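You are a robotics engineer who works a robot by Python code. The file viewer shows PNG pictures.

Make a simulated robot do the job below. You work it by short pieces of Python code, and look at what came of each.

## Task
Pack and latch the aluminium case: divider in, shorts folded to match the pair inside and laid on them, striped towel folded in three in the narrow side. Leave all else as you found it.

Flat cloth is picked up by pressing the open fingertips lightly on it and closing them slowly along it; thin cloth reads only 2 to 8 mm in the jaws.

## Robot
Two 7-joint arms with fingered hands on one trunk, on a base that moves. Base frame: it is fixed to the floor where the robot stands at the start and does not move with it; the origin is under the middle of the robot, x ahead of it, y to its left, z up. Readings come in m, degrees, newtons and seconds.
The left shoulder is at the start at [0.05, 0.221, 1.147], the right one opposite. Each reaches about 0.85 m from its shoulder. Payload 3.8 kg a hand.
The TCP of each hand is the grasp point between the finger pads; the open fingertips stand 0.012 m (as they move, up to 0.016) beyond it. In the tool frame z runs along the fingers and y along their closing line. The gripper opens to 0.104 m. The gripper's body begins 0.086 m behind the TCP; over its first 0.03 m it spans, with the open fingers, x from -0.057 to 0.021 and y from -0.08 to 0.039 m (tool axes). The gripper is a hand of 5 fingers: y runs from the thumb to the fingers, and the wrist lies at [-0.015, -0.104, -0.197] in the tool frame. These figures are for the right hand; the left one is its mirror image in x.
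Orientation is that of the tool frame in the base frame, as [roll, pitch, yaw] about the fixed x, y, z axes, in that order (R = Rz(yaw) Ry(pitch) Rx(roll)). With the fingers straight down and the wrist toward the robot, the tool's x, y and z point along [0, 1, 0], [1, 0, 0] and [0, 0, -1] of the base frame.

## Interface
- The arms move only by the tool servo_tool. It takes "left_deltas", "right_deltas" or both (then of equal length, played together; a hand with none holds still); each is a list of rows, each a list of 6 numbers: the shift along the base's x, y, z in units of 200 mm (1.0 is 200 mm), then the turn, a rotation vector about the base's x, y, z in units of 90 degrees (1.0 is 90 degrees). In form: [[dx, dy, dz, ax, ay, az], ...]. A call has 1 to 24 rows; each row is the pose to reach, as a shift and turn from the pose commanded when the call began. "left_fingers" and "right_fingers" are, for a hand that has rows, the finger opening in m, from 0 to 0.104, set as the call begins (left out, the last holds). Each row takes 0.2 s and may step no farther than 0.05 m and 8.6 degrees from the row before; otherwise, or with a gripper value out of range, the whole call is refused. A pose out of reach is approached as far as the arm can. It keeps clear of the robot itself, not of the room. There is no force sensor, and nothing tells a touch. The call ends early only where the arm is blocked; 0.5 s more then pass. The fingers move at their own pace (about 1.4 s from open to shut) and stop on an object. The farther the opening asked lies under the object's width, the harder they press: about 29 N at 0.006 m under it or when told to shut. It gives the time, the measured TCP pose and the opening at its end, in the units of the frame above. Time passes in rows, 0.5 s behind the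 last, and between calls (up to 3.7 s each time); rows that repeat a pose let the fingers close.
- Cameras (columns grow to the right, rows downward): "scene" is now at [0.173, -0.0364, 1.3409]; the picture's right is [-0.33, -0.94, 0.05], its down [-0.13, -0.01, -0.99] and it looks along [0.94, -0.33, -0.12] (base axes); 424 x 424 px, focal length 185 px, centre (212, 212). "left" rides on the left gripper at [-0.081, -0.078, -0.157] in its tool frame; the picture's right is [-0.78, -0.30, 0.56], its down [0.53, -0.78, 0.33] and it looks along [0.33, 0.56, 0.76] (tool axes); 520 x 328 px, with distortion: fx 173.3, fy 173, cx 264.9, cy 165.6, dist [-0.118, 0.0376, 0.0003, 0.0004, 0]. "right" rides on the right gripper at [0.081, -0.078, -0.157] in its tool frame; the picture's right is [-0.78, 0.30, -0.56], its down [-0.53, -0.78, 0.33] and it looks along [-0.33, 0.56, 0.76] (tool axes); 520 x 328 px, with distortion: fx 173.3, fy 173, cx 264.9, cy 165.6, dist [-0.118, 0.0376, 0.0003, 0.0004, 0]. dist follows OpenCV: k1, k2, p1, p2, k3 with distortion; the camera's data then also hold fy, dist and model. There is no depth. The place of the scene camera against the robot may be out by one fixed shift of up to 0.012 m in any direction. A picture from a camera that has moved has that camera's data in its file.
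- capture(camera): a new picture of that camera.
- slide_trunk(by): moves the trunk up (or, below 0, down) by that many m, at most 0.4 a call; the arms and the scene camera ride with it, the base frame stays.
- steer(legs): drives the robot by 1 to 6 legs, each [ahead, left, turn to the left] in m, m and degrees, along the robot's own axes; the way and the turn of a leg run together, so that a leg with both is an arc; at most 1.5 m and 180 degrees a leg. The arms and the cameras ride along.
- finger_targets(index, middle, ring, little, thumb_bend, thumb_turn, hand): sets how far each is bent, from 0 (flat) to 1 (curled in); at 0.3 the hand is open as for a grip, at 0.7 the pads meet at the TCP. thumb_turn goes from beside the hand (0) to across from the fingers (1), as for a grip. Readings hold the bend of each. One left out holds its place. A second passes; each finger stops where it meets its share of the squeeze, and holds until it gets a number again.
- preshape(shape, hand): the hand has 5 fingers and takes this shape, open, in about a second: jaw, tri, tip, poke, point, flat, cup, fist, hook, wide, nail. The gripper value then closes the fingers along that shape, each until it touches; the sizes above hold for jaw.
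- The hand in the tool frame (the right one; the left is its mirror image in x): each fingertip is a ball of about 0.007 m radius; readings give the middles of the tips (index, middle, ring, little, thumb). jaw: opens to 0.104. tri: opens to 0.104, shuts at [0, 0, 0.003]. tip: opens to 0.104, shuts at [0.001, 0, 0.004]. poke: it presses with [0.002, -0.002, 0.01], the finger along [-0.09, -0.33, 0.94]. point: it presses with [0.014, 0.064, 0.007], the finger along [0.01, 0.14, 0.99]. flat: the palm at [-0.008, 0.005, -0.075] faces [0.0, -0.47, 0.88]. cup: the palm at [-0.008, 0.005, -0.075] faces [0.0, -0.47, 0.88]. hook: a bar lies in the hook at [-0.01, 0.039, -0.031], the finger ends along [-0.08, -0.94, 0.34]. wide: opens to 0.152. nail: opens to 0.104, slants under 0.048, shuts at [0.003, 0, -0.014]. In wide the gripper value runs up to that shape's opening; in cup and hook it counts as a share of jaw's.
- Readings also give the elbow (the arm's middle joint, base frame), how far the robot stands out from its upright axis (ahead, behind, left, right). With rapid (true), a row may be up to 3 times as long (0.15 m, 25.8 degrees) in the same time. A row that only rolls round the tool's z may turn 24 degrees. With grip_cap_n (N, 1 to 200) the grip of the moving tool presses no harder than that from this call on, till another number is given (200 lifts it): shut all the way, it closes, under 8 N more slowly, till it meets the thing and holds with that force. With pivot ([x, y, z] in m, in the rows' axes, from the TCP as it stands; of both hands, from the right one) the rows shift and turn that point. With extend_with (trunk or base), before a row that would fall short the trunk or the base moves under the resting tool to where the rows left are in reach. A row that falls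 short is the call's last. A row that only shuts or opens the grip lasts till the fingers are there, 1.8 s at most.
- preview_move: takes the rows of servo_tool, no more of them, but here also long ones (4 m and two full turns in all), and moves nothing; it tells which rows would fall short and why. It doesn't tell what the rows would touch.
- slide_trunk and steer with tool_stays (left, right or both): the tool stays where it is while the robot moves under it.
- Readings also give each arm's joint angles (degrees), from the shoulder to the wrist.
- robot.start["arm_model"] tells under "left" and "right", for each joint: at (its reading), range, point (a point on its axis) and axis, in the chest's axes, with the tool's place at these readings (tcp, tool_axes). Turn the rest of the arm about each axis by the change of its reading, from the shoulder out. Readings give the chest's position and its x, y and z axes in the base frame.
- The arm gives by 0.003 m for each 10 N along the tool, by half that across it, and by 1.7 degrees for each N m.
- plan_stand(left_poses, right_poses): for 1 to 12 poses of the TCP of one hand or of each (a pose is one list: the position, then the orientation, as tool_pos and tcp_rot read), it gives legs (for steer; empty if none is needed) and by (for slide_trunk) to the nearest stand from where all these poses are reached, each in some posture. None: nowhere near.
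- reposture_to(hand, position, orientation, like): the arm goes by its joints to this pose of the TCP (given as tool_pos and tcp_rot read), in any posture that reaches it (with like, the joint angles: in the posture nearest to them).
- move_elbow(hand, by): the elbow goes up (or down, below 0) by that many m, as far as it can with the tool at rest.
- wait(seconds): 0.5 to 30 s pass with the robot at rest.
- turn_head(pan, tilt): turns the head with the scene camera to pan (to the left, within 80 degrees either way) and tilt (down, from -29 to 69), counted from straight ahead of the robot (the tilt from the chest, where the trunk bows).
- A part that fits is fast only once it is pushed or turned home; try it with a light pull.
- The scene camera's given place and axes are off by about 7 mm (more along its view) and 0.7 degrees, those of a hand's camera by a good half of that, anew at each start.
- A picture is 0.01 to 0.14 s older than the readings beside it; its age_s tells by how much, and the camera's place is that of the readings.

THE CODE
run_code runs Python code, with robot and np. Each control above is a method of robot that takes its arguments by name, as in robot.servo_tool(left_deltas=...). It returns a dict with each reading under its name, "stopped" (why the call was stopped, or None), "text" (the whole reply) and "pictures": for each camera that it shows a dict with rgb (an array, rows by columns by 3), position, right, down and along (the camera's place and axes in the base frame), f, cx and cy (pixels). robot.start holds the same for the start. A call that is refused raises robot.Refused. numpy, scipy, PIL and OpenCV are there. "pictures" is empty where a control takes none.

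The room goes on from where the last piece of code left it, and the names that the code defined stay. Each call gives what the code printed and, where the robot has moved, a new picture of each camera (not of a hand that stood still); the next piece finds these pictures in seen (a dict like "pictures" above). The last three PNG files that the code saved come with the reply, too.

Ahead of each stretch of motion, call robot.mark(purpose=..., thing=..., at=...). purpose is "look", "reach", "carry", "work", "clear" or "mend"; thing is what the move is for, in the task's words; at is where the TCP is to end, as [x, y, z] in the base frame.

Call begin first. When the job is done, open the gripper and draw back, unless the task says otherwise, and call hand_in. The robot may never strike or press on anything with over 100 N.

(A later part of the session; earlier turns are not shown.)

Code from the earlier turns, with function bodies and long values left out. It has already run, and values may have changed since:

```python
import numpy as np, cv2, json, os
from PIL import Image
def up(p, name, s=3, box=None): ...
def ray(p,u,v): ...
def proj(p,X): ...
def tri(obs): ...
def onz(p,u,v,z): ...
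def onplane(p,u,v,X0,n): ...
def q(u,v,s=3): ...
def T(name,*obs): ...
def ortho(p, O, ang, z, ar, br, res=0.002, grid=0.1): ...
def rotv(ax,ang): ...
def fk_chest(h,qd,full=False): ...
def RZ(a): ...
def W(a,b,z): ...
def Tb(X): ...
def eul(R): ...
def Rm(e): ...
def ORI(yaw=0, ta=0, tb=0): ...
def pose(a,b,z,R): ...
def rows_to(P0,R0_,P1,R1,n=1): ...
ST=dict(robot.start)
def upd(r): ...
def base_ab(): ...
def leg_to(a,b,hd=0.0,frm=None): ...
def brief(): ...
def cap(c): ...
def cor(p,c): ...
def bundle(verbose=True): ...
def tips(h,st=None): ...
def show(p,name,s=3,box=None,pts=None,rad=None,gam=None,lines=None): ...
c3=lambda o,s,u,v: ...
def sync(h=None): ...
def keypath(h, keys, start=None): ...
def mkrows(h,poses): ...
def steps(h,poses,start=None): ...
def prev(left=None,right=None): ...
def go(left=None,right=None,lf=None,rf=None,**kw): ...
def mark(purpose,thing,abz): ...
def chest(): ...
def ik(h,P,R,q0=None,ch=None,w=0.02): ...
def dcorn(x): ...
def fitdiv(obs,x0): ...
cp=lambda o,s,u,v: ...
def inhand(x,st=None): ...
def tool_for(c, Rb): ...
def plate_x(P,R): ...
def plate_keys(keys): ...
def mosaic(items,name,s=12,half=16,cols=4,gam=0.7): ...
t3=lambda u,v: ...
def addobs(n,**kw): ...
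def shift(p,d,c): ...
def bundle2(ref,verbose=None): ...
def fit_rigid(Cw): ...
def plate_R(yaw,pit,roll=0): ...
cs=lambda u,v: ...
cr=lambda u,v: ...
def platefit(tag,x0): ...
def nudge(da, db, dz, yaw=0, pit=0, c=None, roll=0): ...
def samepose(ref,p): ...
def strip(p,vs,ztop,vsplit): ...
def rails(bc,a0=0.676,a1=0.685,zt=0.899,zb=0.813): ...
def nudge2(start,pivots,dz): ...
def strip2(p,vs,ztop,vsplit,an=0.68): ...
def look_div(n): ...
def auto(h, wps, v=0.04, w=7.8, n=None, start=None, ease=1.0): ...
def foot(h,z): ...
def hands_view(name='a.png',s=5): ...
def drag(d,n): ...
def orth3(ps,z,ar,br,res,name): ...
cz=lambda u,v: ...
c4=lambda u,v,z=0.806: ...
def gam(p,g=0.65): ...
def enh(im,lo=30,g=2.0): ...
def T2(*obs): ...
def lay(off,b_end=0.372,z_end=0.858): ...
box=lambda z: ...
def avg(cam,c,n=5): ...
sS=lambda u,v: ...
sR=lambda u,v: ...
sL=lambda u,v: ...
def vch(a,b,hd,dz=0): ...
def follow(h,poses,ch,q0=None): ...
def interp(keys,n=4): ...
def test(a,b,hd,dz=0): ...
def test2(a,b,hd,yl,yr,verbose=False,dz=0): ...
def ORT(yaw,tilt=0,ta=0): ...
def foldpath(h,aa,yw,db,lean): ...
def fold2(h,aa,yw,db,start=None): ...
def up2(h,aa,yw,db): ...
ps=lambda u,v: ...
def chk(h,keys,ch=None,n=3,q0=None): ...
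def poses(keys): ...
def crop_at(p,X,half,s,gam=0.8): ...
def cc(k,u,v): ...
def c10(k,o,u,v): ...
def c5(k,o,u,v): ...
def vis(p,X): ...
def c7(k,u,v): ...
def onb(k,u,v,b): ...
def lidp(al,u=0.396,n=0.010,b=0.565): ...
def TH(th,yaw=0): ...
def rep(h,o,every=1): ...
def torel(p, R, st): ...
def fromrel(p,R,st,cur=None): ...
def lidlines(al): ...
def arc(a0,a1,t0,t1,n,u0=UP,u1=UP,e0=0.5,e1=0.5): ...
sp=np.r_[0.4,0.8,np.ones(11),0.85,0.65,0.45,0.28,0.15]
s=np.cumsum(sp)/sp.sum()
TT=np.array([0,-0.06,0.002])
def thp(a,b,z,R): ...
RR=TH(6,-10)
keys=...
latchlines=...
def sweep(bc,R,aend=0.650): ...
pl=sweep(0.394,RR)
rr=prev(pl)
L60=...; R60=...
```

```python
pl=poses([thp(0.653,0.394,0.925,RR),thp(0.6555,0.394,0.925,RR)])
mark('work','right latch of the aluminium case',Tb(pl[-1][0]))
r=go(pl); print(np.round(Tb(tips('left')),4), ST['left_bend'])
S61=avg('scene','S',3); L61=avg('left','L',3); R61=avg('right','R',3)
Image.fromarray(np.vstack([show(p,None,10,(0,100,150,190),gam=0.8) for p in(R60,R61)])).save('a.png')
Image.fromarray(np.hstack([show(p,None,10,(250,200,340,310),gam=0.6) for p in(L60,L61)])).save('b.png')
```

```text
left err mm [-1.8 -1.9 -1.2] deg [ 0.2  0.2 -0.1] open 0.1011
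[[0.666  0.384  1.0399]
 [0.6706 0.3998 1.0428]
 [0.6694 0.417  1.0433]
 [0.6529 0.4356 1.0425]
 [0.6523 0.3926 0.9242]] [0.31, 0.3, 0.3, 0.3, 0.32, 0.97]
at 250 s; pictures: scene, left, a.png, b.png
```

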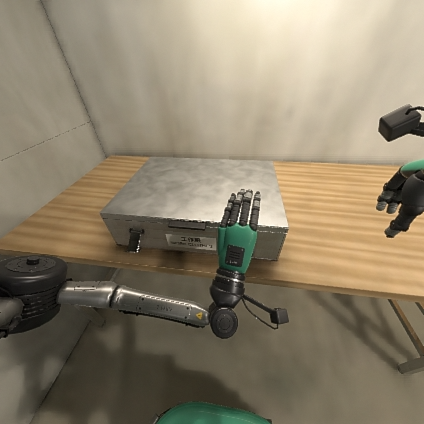

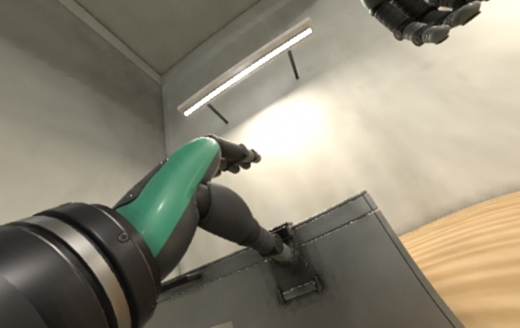

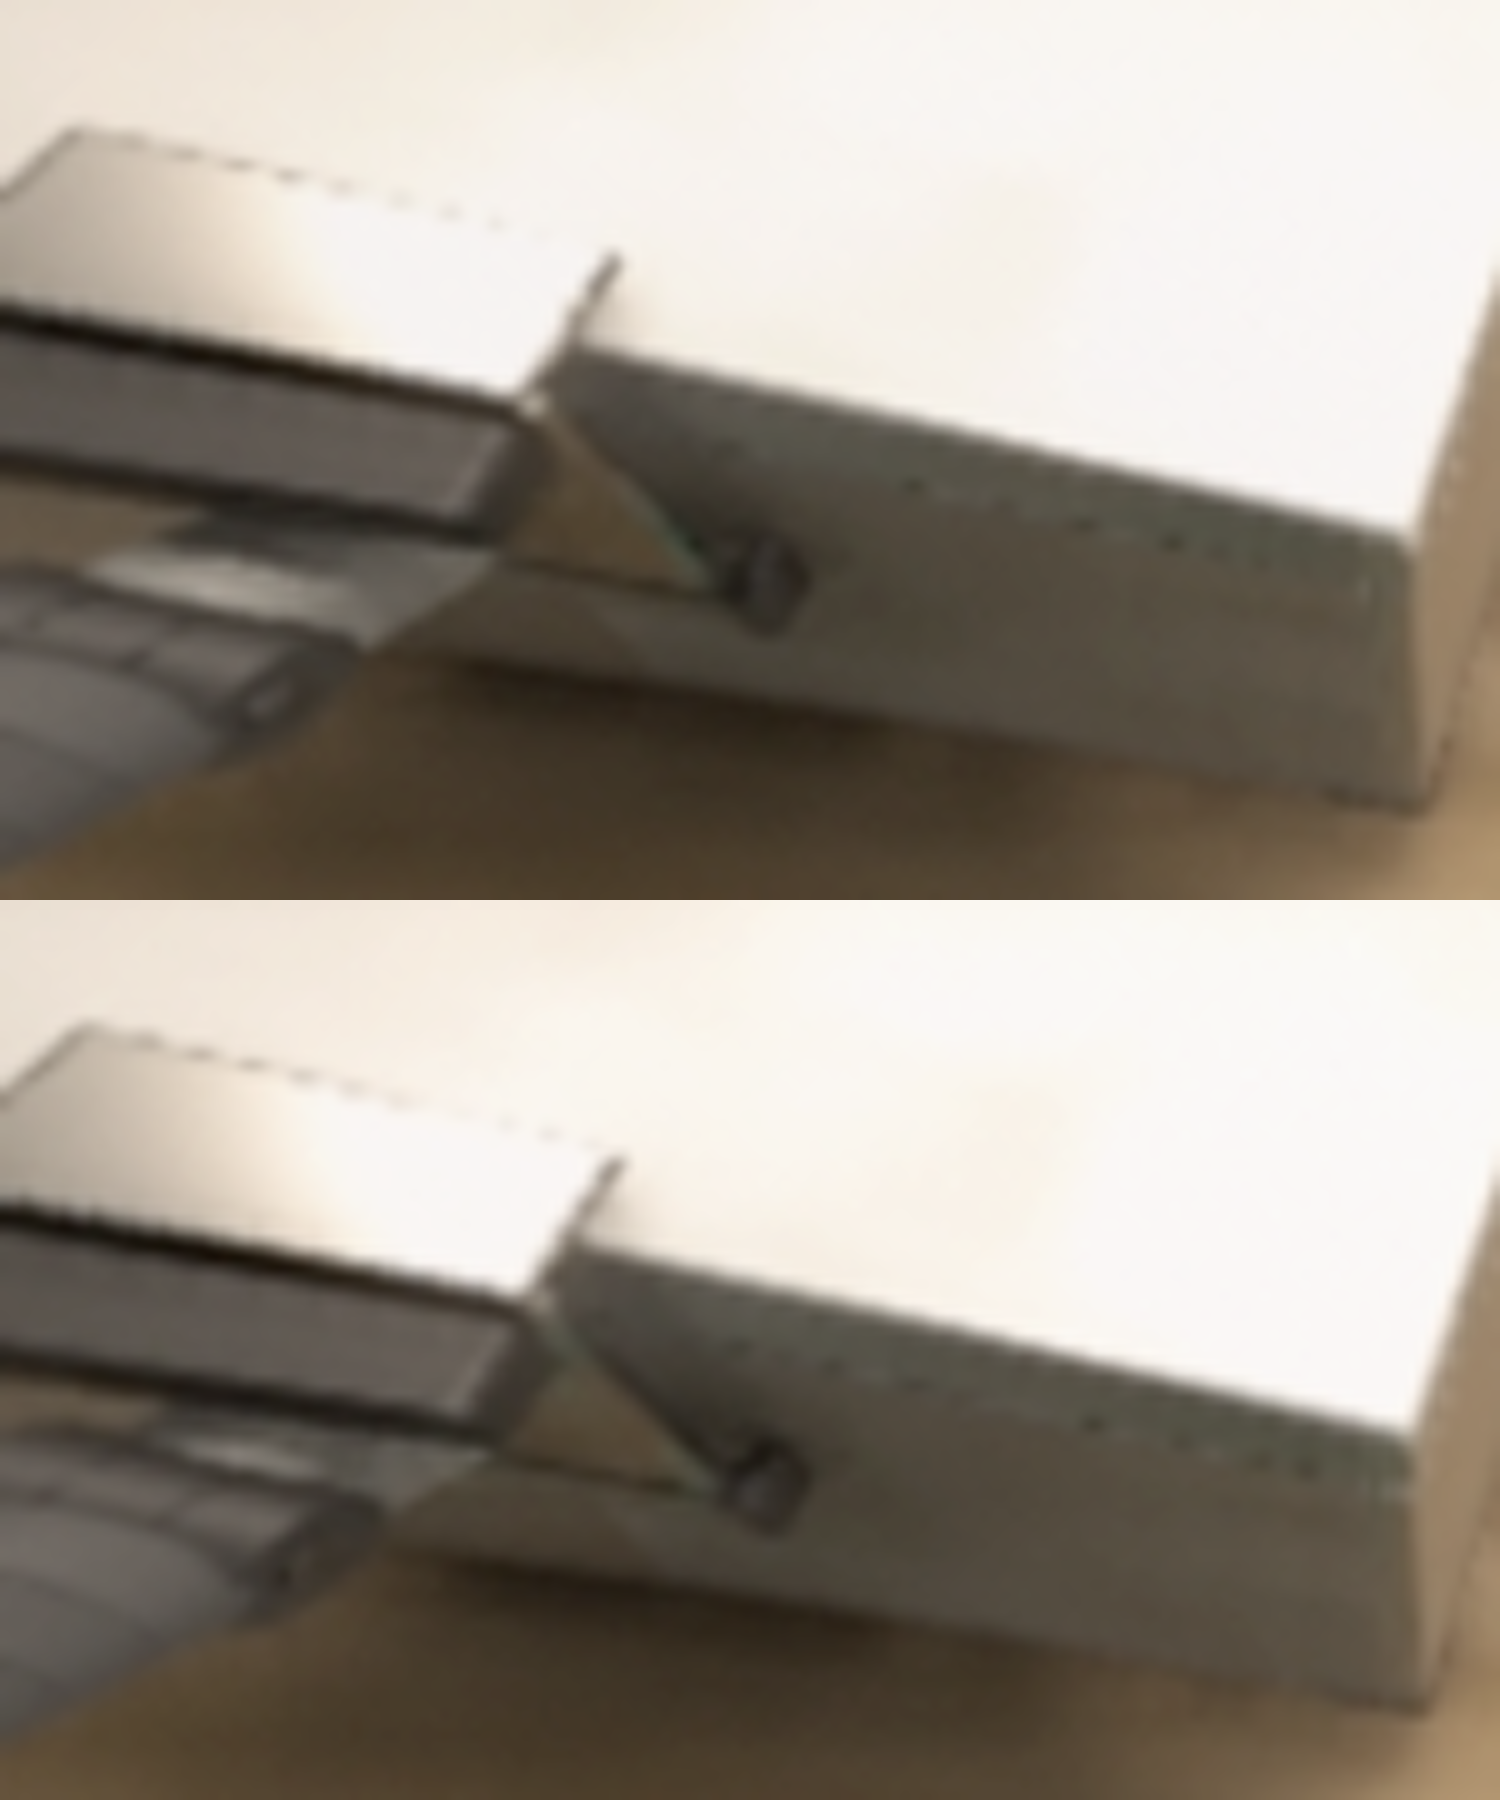

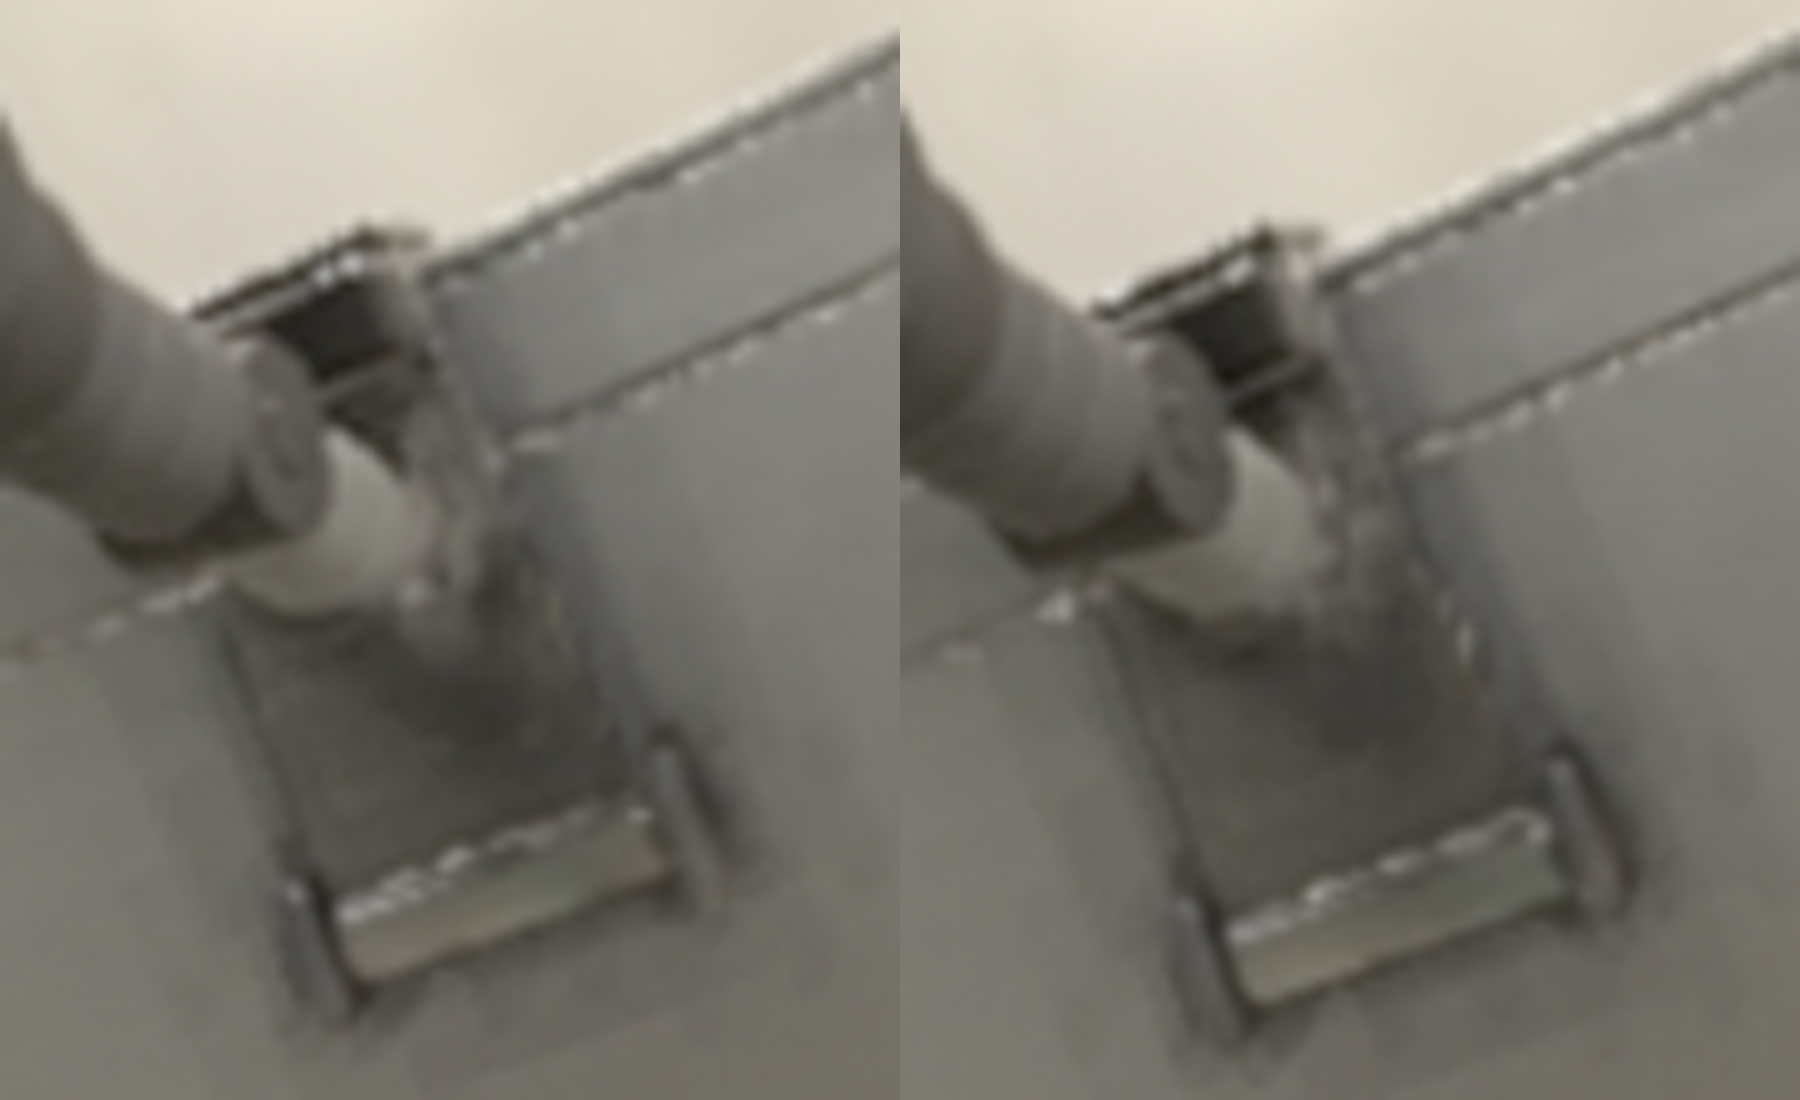

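```python
RL=TH(6,0)
keys=[thp(0.615,0.402,0.921,RR),thp(0.585,0.52,0.88,TH(6,-6)),thp(0.572,0.67,0.836,RL),thp(0.592,0.711,0.830,RL),thp(0.630,0.715,0.830,RL)]
pl=keypath('left',[(n,)+k for n,k in zip([2,5,9,11,13],keys)])
for p,R_ in pl: print(np.round(Tb(p+R_@TT),3),end=' ')
rr=prev(pl)
if 'every row is in reach' in rr['text']:
    mark('reach','left latch of the aluminium case',Tb(pl[-1][0]))
    r=go(pl); brief(); print(np.round(Tb(tips('left')),4), ST['left_bend'])
    S62=avg('scene','S',3); L62=avg('left','L',3); R62=avg('right','R',3)
    show(L62,'a.png',5,(170,60,470,300),lines=latchlines(0.714,-36),pts=tips('left'),rad=0.007,gam=0.7)
    show(R62,'c.png',6,(0,60,200,250),gam=0.7)
```

```text
[0.636 0.397 0.924] [0.615 0.402 0.921] [0.602 0.427 0.912] [0.592 0.474 0.895] [0.585 0.52  0.88 ] [0.58  0.56  0.867] [0.576 0.601 0.854] [0.573 0.639 0.843] [0.572 0.67  0.836] [0.579 0.696 0.832] [0.592 0.711 0.83 ] [0.613 0.714 0.83 ] [0.63  0.715 0.83 ] left steps (np.float64(0.0507), np.float64(1.97))
every row is in reach
Traceback (most recent call last):
  File "code158", line 8, in <module>
    r=go(pl); brief(); print(np.round(Tb(tips('left')),4), ST['left_bend'])
  File "code12", line 43, in go
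    r=upd(robot.servo_tool(**kw))
          ~~~~~~~~~~~~~~~~^^^^^^
Refused: row 4 steps farther than a row can; nothing moved
at 250 s; pictures: scene
```

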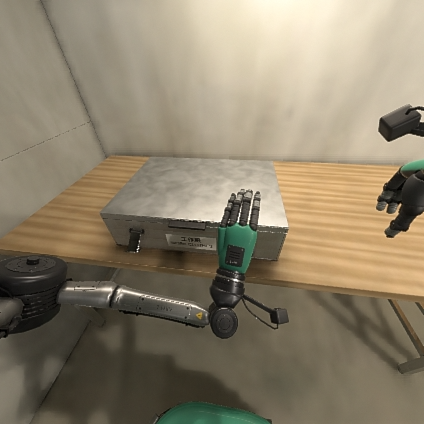

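```python
pl=keypath('left',[(n,)+k for n,k in zip([2,6,10,12,14],keys)])
rr=prev(pl)
if 'every row is in reach' in rr['text']:
    mark('reach','left latch of the aluminium case',Tb(pl[-1][0]))
    r=go(pl); brief(); print(np.round(Tb(tips('left')),4), ST['left_bend'])
    S62=avg('scene','S',3); L62=avg('left','L',3); R62=avg('right','R',3)
    show(L62,'a.png',5,(170,60,470,300),lines=latchlines(0.714,-36),pts=tips('left'),rad=0.007,gam=0.7)
    show(R62,'c.png',6,(0,60,200,250),gam=0.7)
```

```text
left steps (np.float64(0.0438), np.float64(1.99))
every row is in reach
left err mm [ 0.2 -0.3 -1.9] deg [ 0.1  0.1 -0.2] open 0.1006
t 253.7 stopped None base [ 0.146  0.422 -0.3  ] chest [0.1608 0.4225 1.151 ] trunk [-0.224, 0.232]
left [0.6345 0.7147 0.888 ] y [ 0.106 -0.002  0.994] z [ 0.994 -0.003 -0.106] open 0.1006 q [62.8, 67.9, -114.5, 107.0, -82.4, -94.8, 143.0] elb [0.3  0.9  1.06]
right [0.6073 0.1586 1.0485] y [ 0.937 -0.349 -0.   ] z [-0.  0. -1.] open 0.0549 q [104.0, 73.6, -76.6, 129.1, -112.5, 93.4, -108.0] elb [ 0.31 -0.07  1.16]
[[0.6437 0.7089 0.9442]
 [0.6454 0.7253 0.9471]
 [0.6413 0.742  0.9476]
 [0.6219 0.7575 0.9467]
 [0.6304 0.7142 0.8277]] [0.31, 0.3, 0.3, 0.3, 0.32, 0.97]
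at 254 s; pictures: scene, left, a.png, c.png
```

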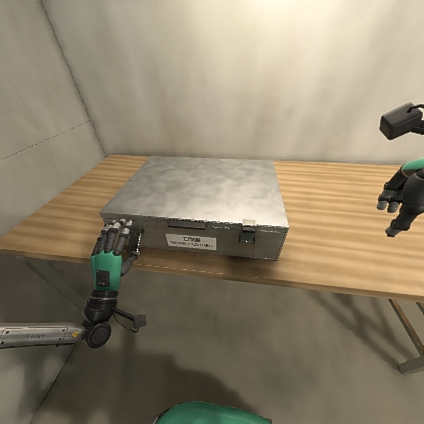

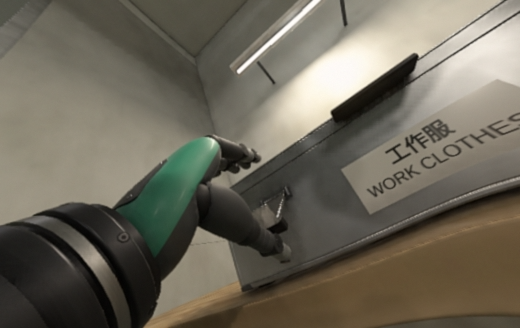

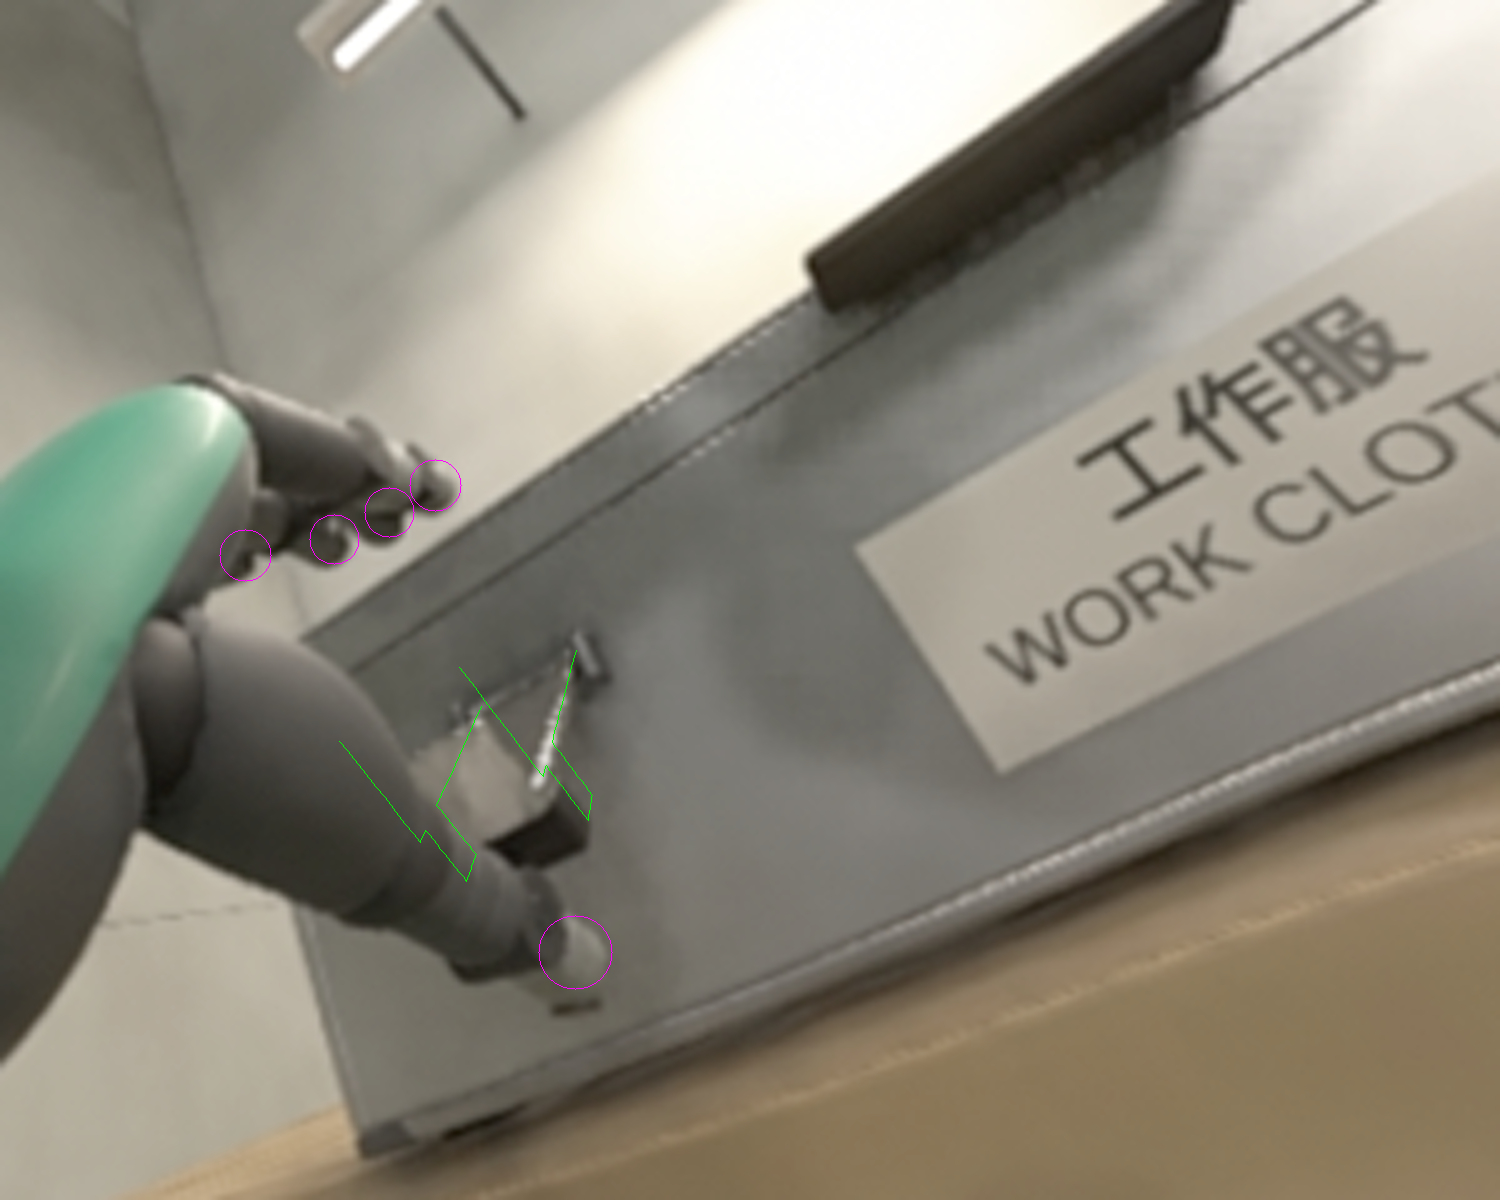

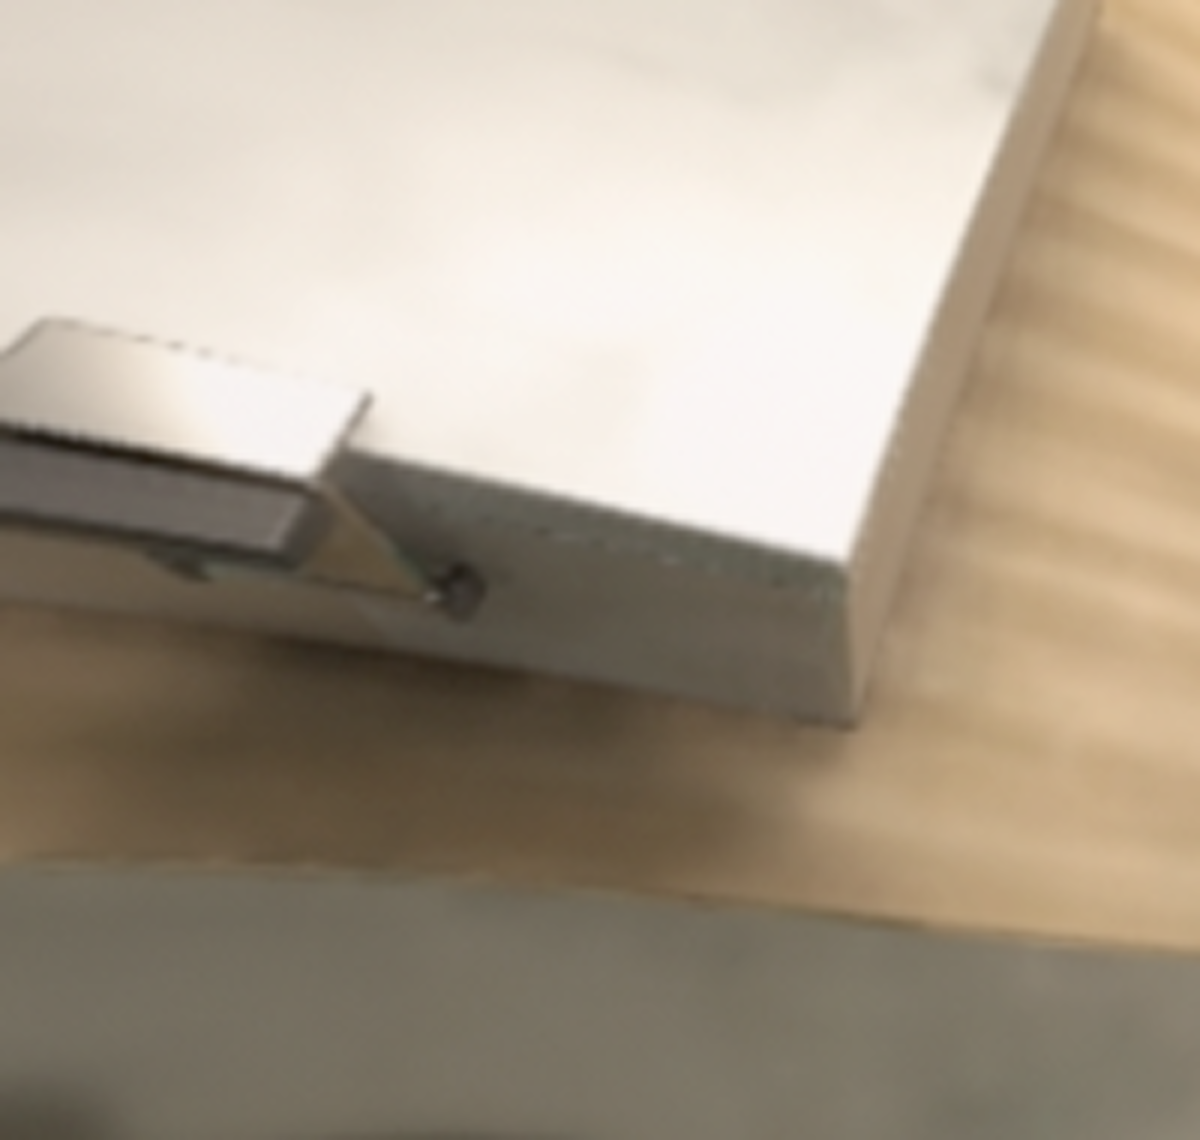

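```python
bc=0.715
keys=[thp(0.631,bc,0.858,RL),thp(0.628,bc,0.884,RL),thp(0.630,bc,0.905,RL),thp(0.638,bc,0.920,RL),thp(0.650,bc,0.925,RL),thp(0.656,bc,0.925,RL)]
pl=keypath('left',[(n,)+k for n,k in zip([2,4,6,8,10,12],keys)])
rr=prev(pl)
if 'every row is in reach' in rr['text']:
    mark('work','left latch of the aluminium case',Tb(pl[-1][0]))
    r=go(pl); brief(); print(np.round(Tb(tips('left')),4), ST['left_bend'])
    S63=avg('scene','S',3); L63=avg('left','L',3); R63=avg('right','R',3)
    Image.fromarray(np.hstack([show(p,None,10,(250,200,340,310),gam=0.6) for p in(L61,L63)])).save('b.png')
    show(S63,'a.png',6,(80,130,320,290),gam=0.7)
```

```text
left steps (np.float64(0.0156), np.float64(0.0))
every row is in reach
left err mm [-1.4 -1.2  0.1] deg [ 0.1  0.1 -0.1] open 0.1006
t 256.4 stopped None base [ 0.146  0.423 -0.3  ] chest [0.1604 0.4226 1.151 ] trunk [-0.224, 0.232]
left [0.6589 0.7138 0.985 ] y [ 0.106 -0.002  0.994] z [ 0.994 -0.002 -0.106] open 0.1006 q [69.9, 78.7, -107.0, 120.4, -78.2, -81.6, 138.2] elb [0.27 0.92 1.09]
right [0.6069 0.1587 1.0486] y [ 0.937 -0.349 -0.   ] z [-0.  0. -1.] open 0.0549 q [104.0, 73.6, -76.6, 129.1, -112.5, 93.4, -108.0] elb [ 0.31 -0.07  1.16]
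[[0.6681 0.708  1.0412]
 [0.6698 0.7244 1.0441]
 [0.6657 0.7411 1.0446]
 [0.6462 0.7565 1.0437]
 [0.6548 0.7133 0.9247]] [0.31, 0.3, 0.3, 0.3, 0.2, 0.97]
at 256 s; pictures: scene, left, b.png, a.png
```

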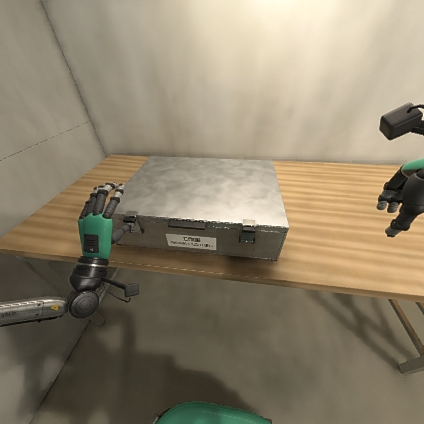

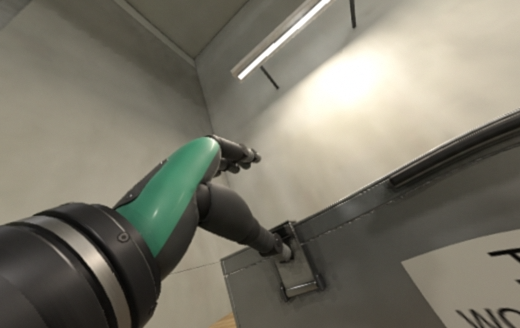

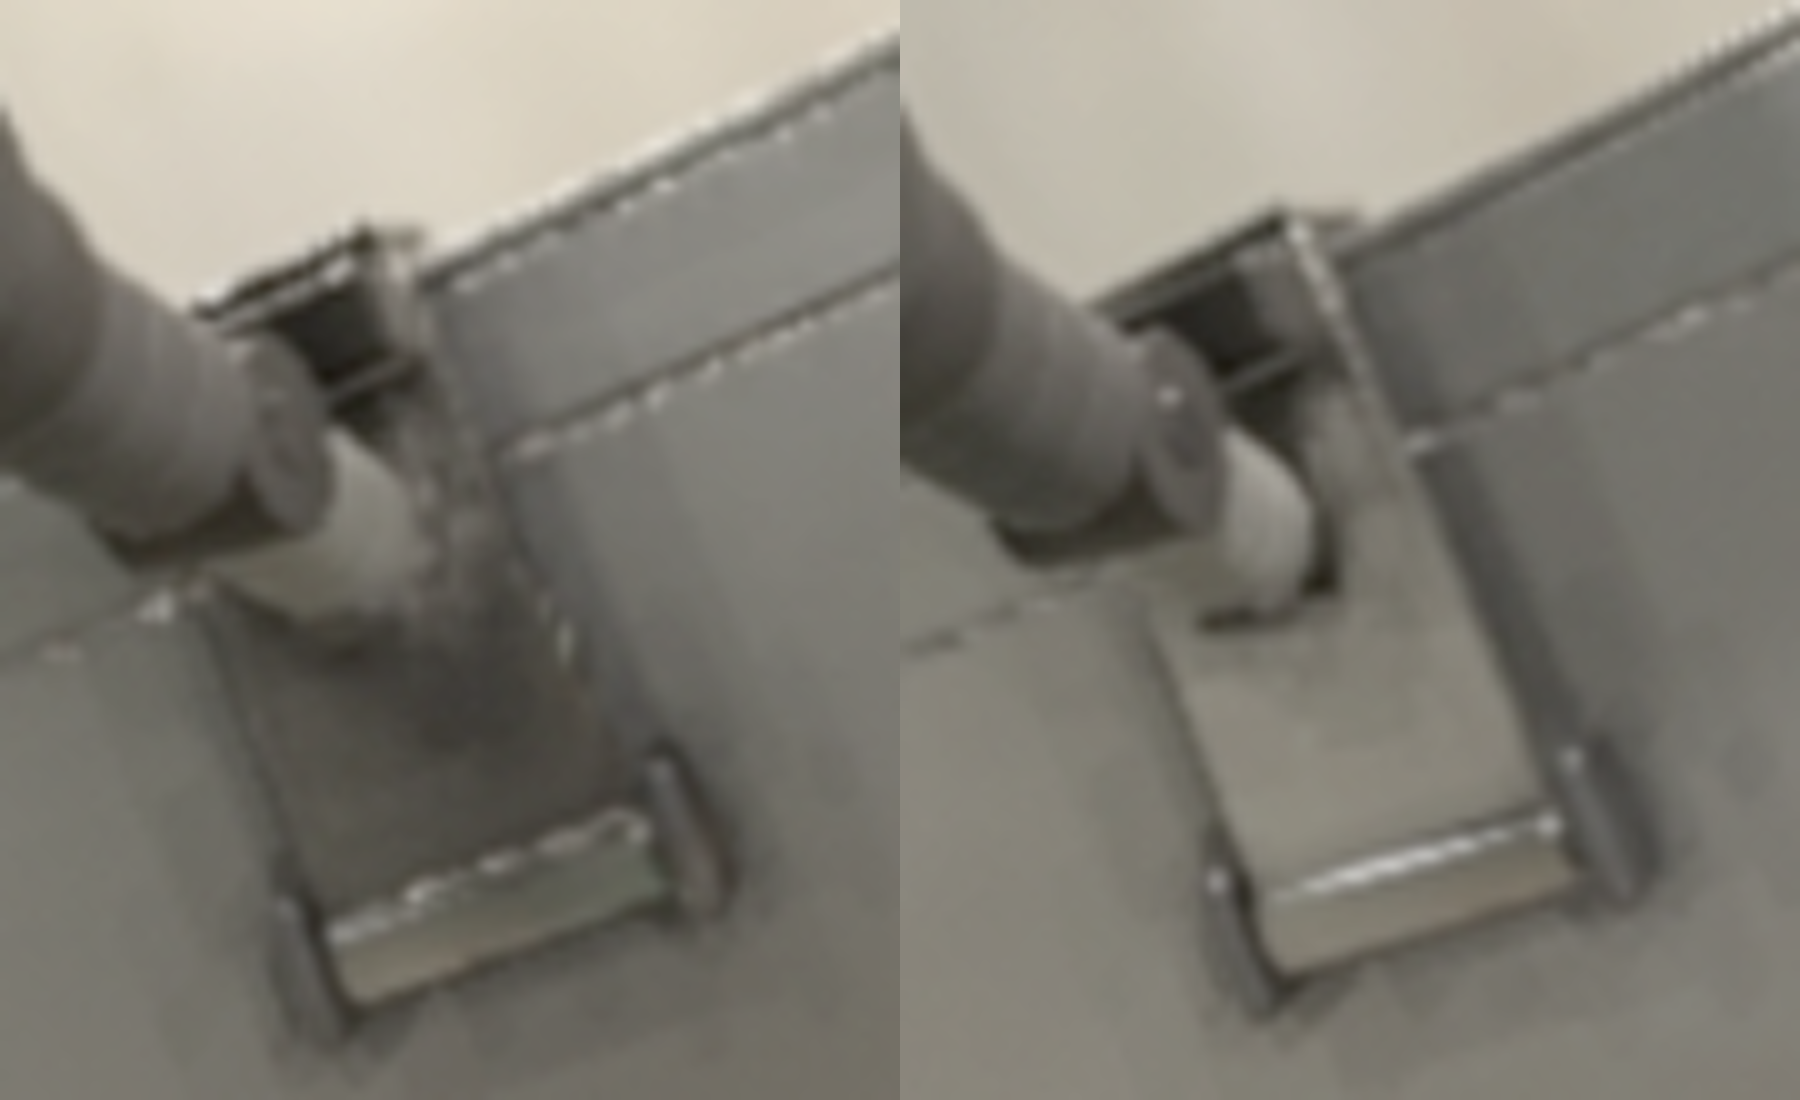

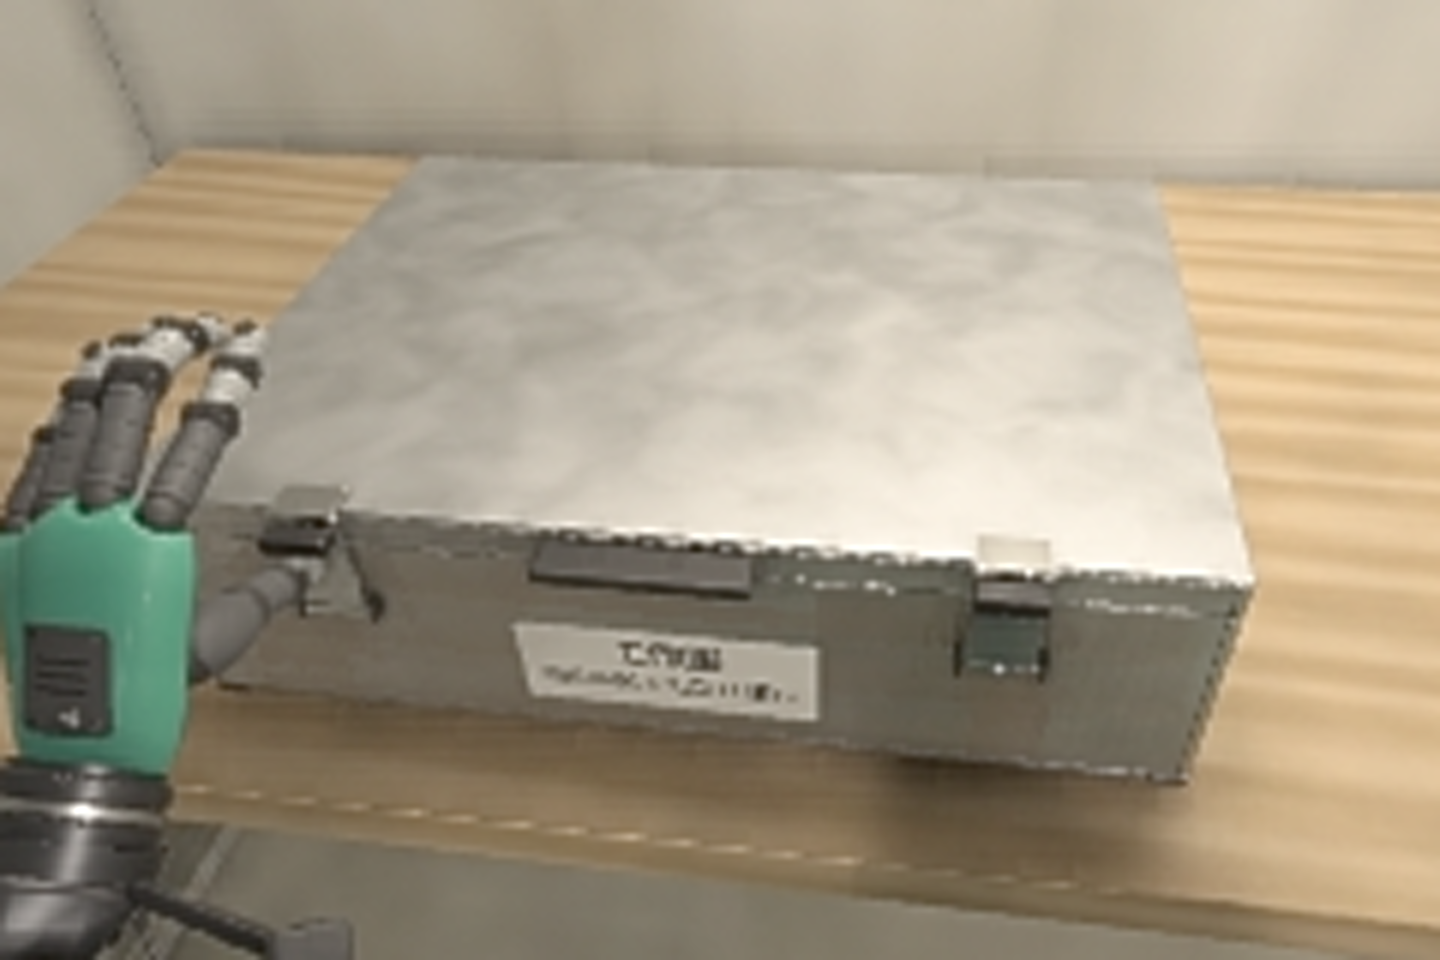

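```python
pl=keypath('left',[(2,[0.62,0.718,0.983],RL),(6,[0.53,0.81,0.99],TH(12,12))])
rr=prev(pl)
if 'every row is in reach' in rr['text']:
    mark('clear','aluminium case',Tb(pl[-1][0]))
    r=go(pl); brief()
    S64=avg('scene','S',5); L64=avg('left','L',5); R64=avg('right','R',5)
    show(S64,'a.png',6,(80,130,320,290),gam=0.7)
    show(L64,'b.png',4,(200,60,520,328),gam=0.7,lines=latchlines(0.714,90)+latchlines(0.394,90))
    show(L64,'c.png',4,(200,60,520,328),gam=0.7)
```

```text
left steps (np.float64(0.0403), np.float64(4.55))
every row is in reach
left err mm [-0.7  0.1 -0.6] deg [-0.1  0.2 -0.1] open 0.1012
t 258.1 stopped None base [ 0.146  0.422 -0.3  ] chest [0.1597 0.4229 1.1514] trunk [-0.224, 0.232]
left [0.5293 0.8101 0.9894] y [0.206 0.045 0.977] z [ 0.956  0.201 -0.211] open 0.1012 q [65.0, 106.9, -115.9, 137.8, -83.3, -86.6, 141.2] elb [0.14 0.93 1.17]
right [0.607  0.1585 1.0484] y [ 0.937 -0.349 -0.   ] z [-0.  0. -1.] open 0.0549 q [103.8, 73.6, -76.7, 129.1, -112.7, 93.3, -107.9] elb [ 0.31 -0.07  1.16]
at 258 s; pictures: scene, left, a.png, b.png, c.png
```

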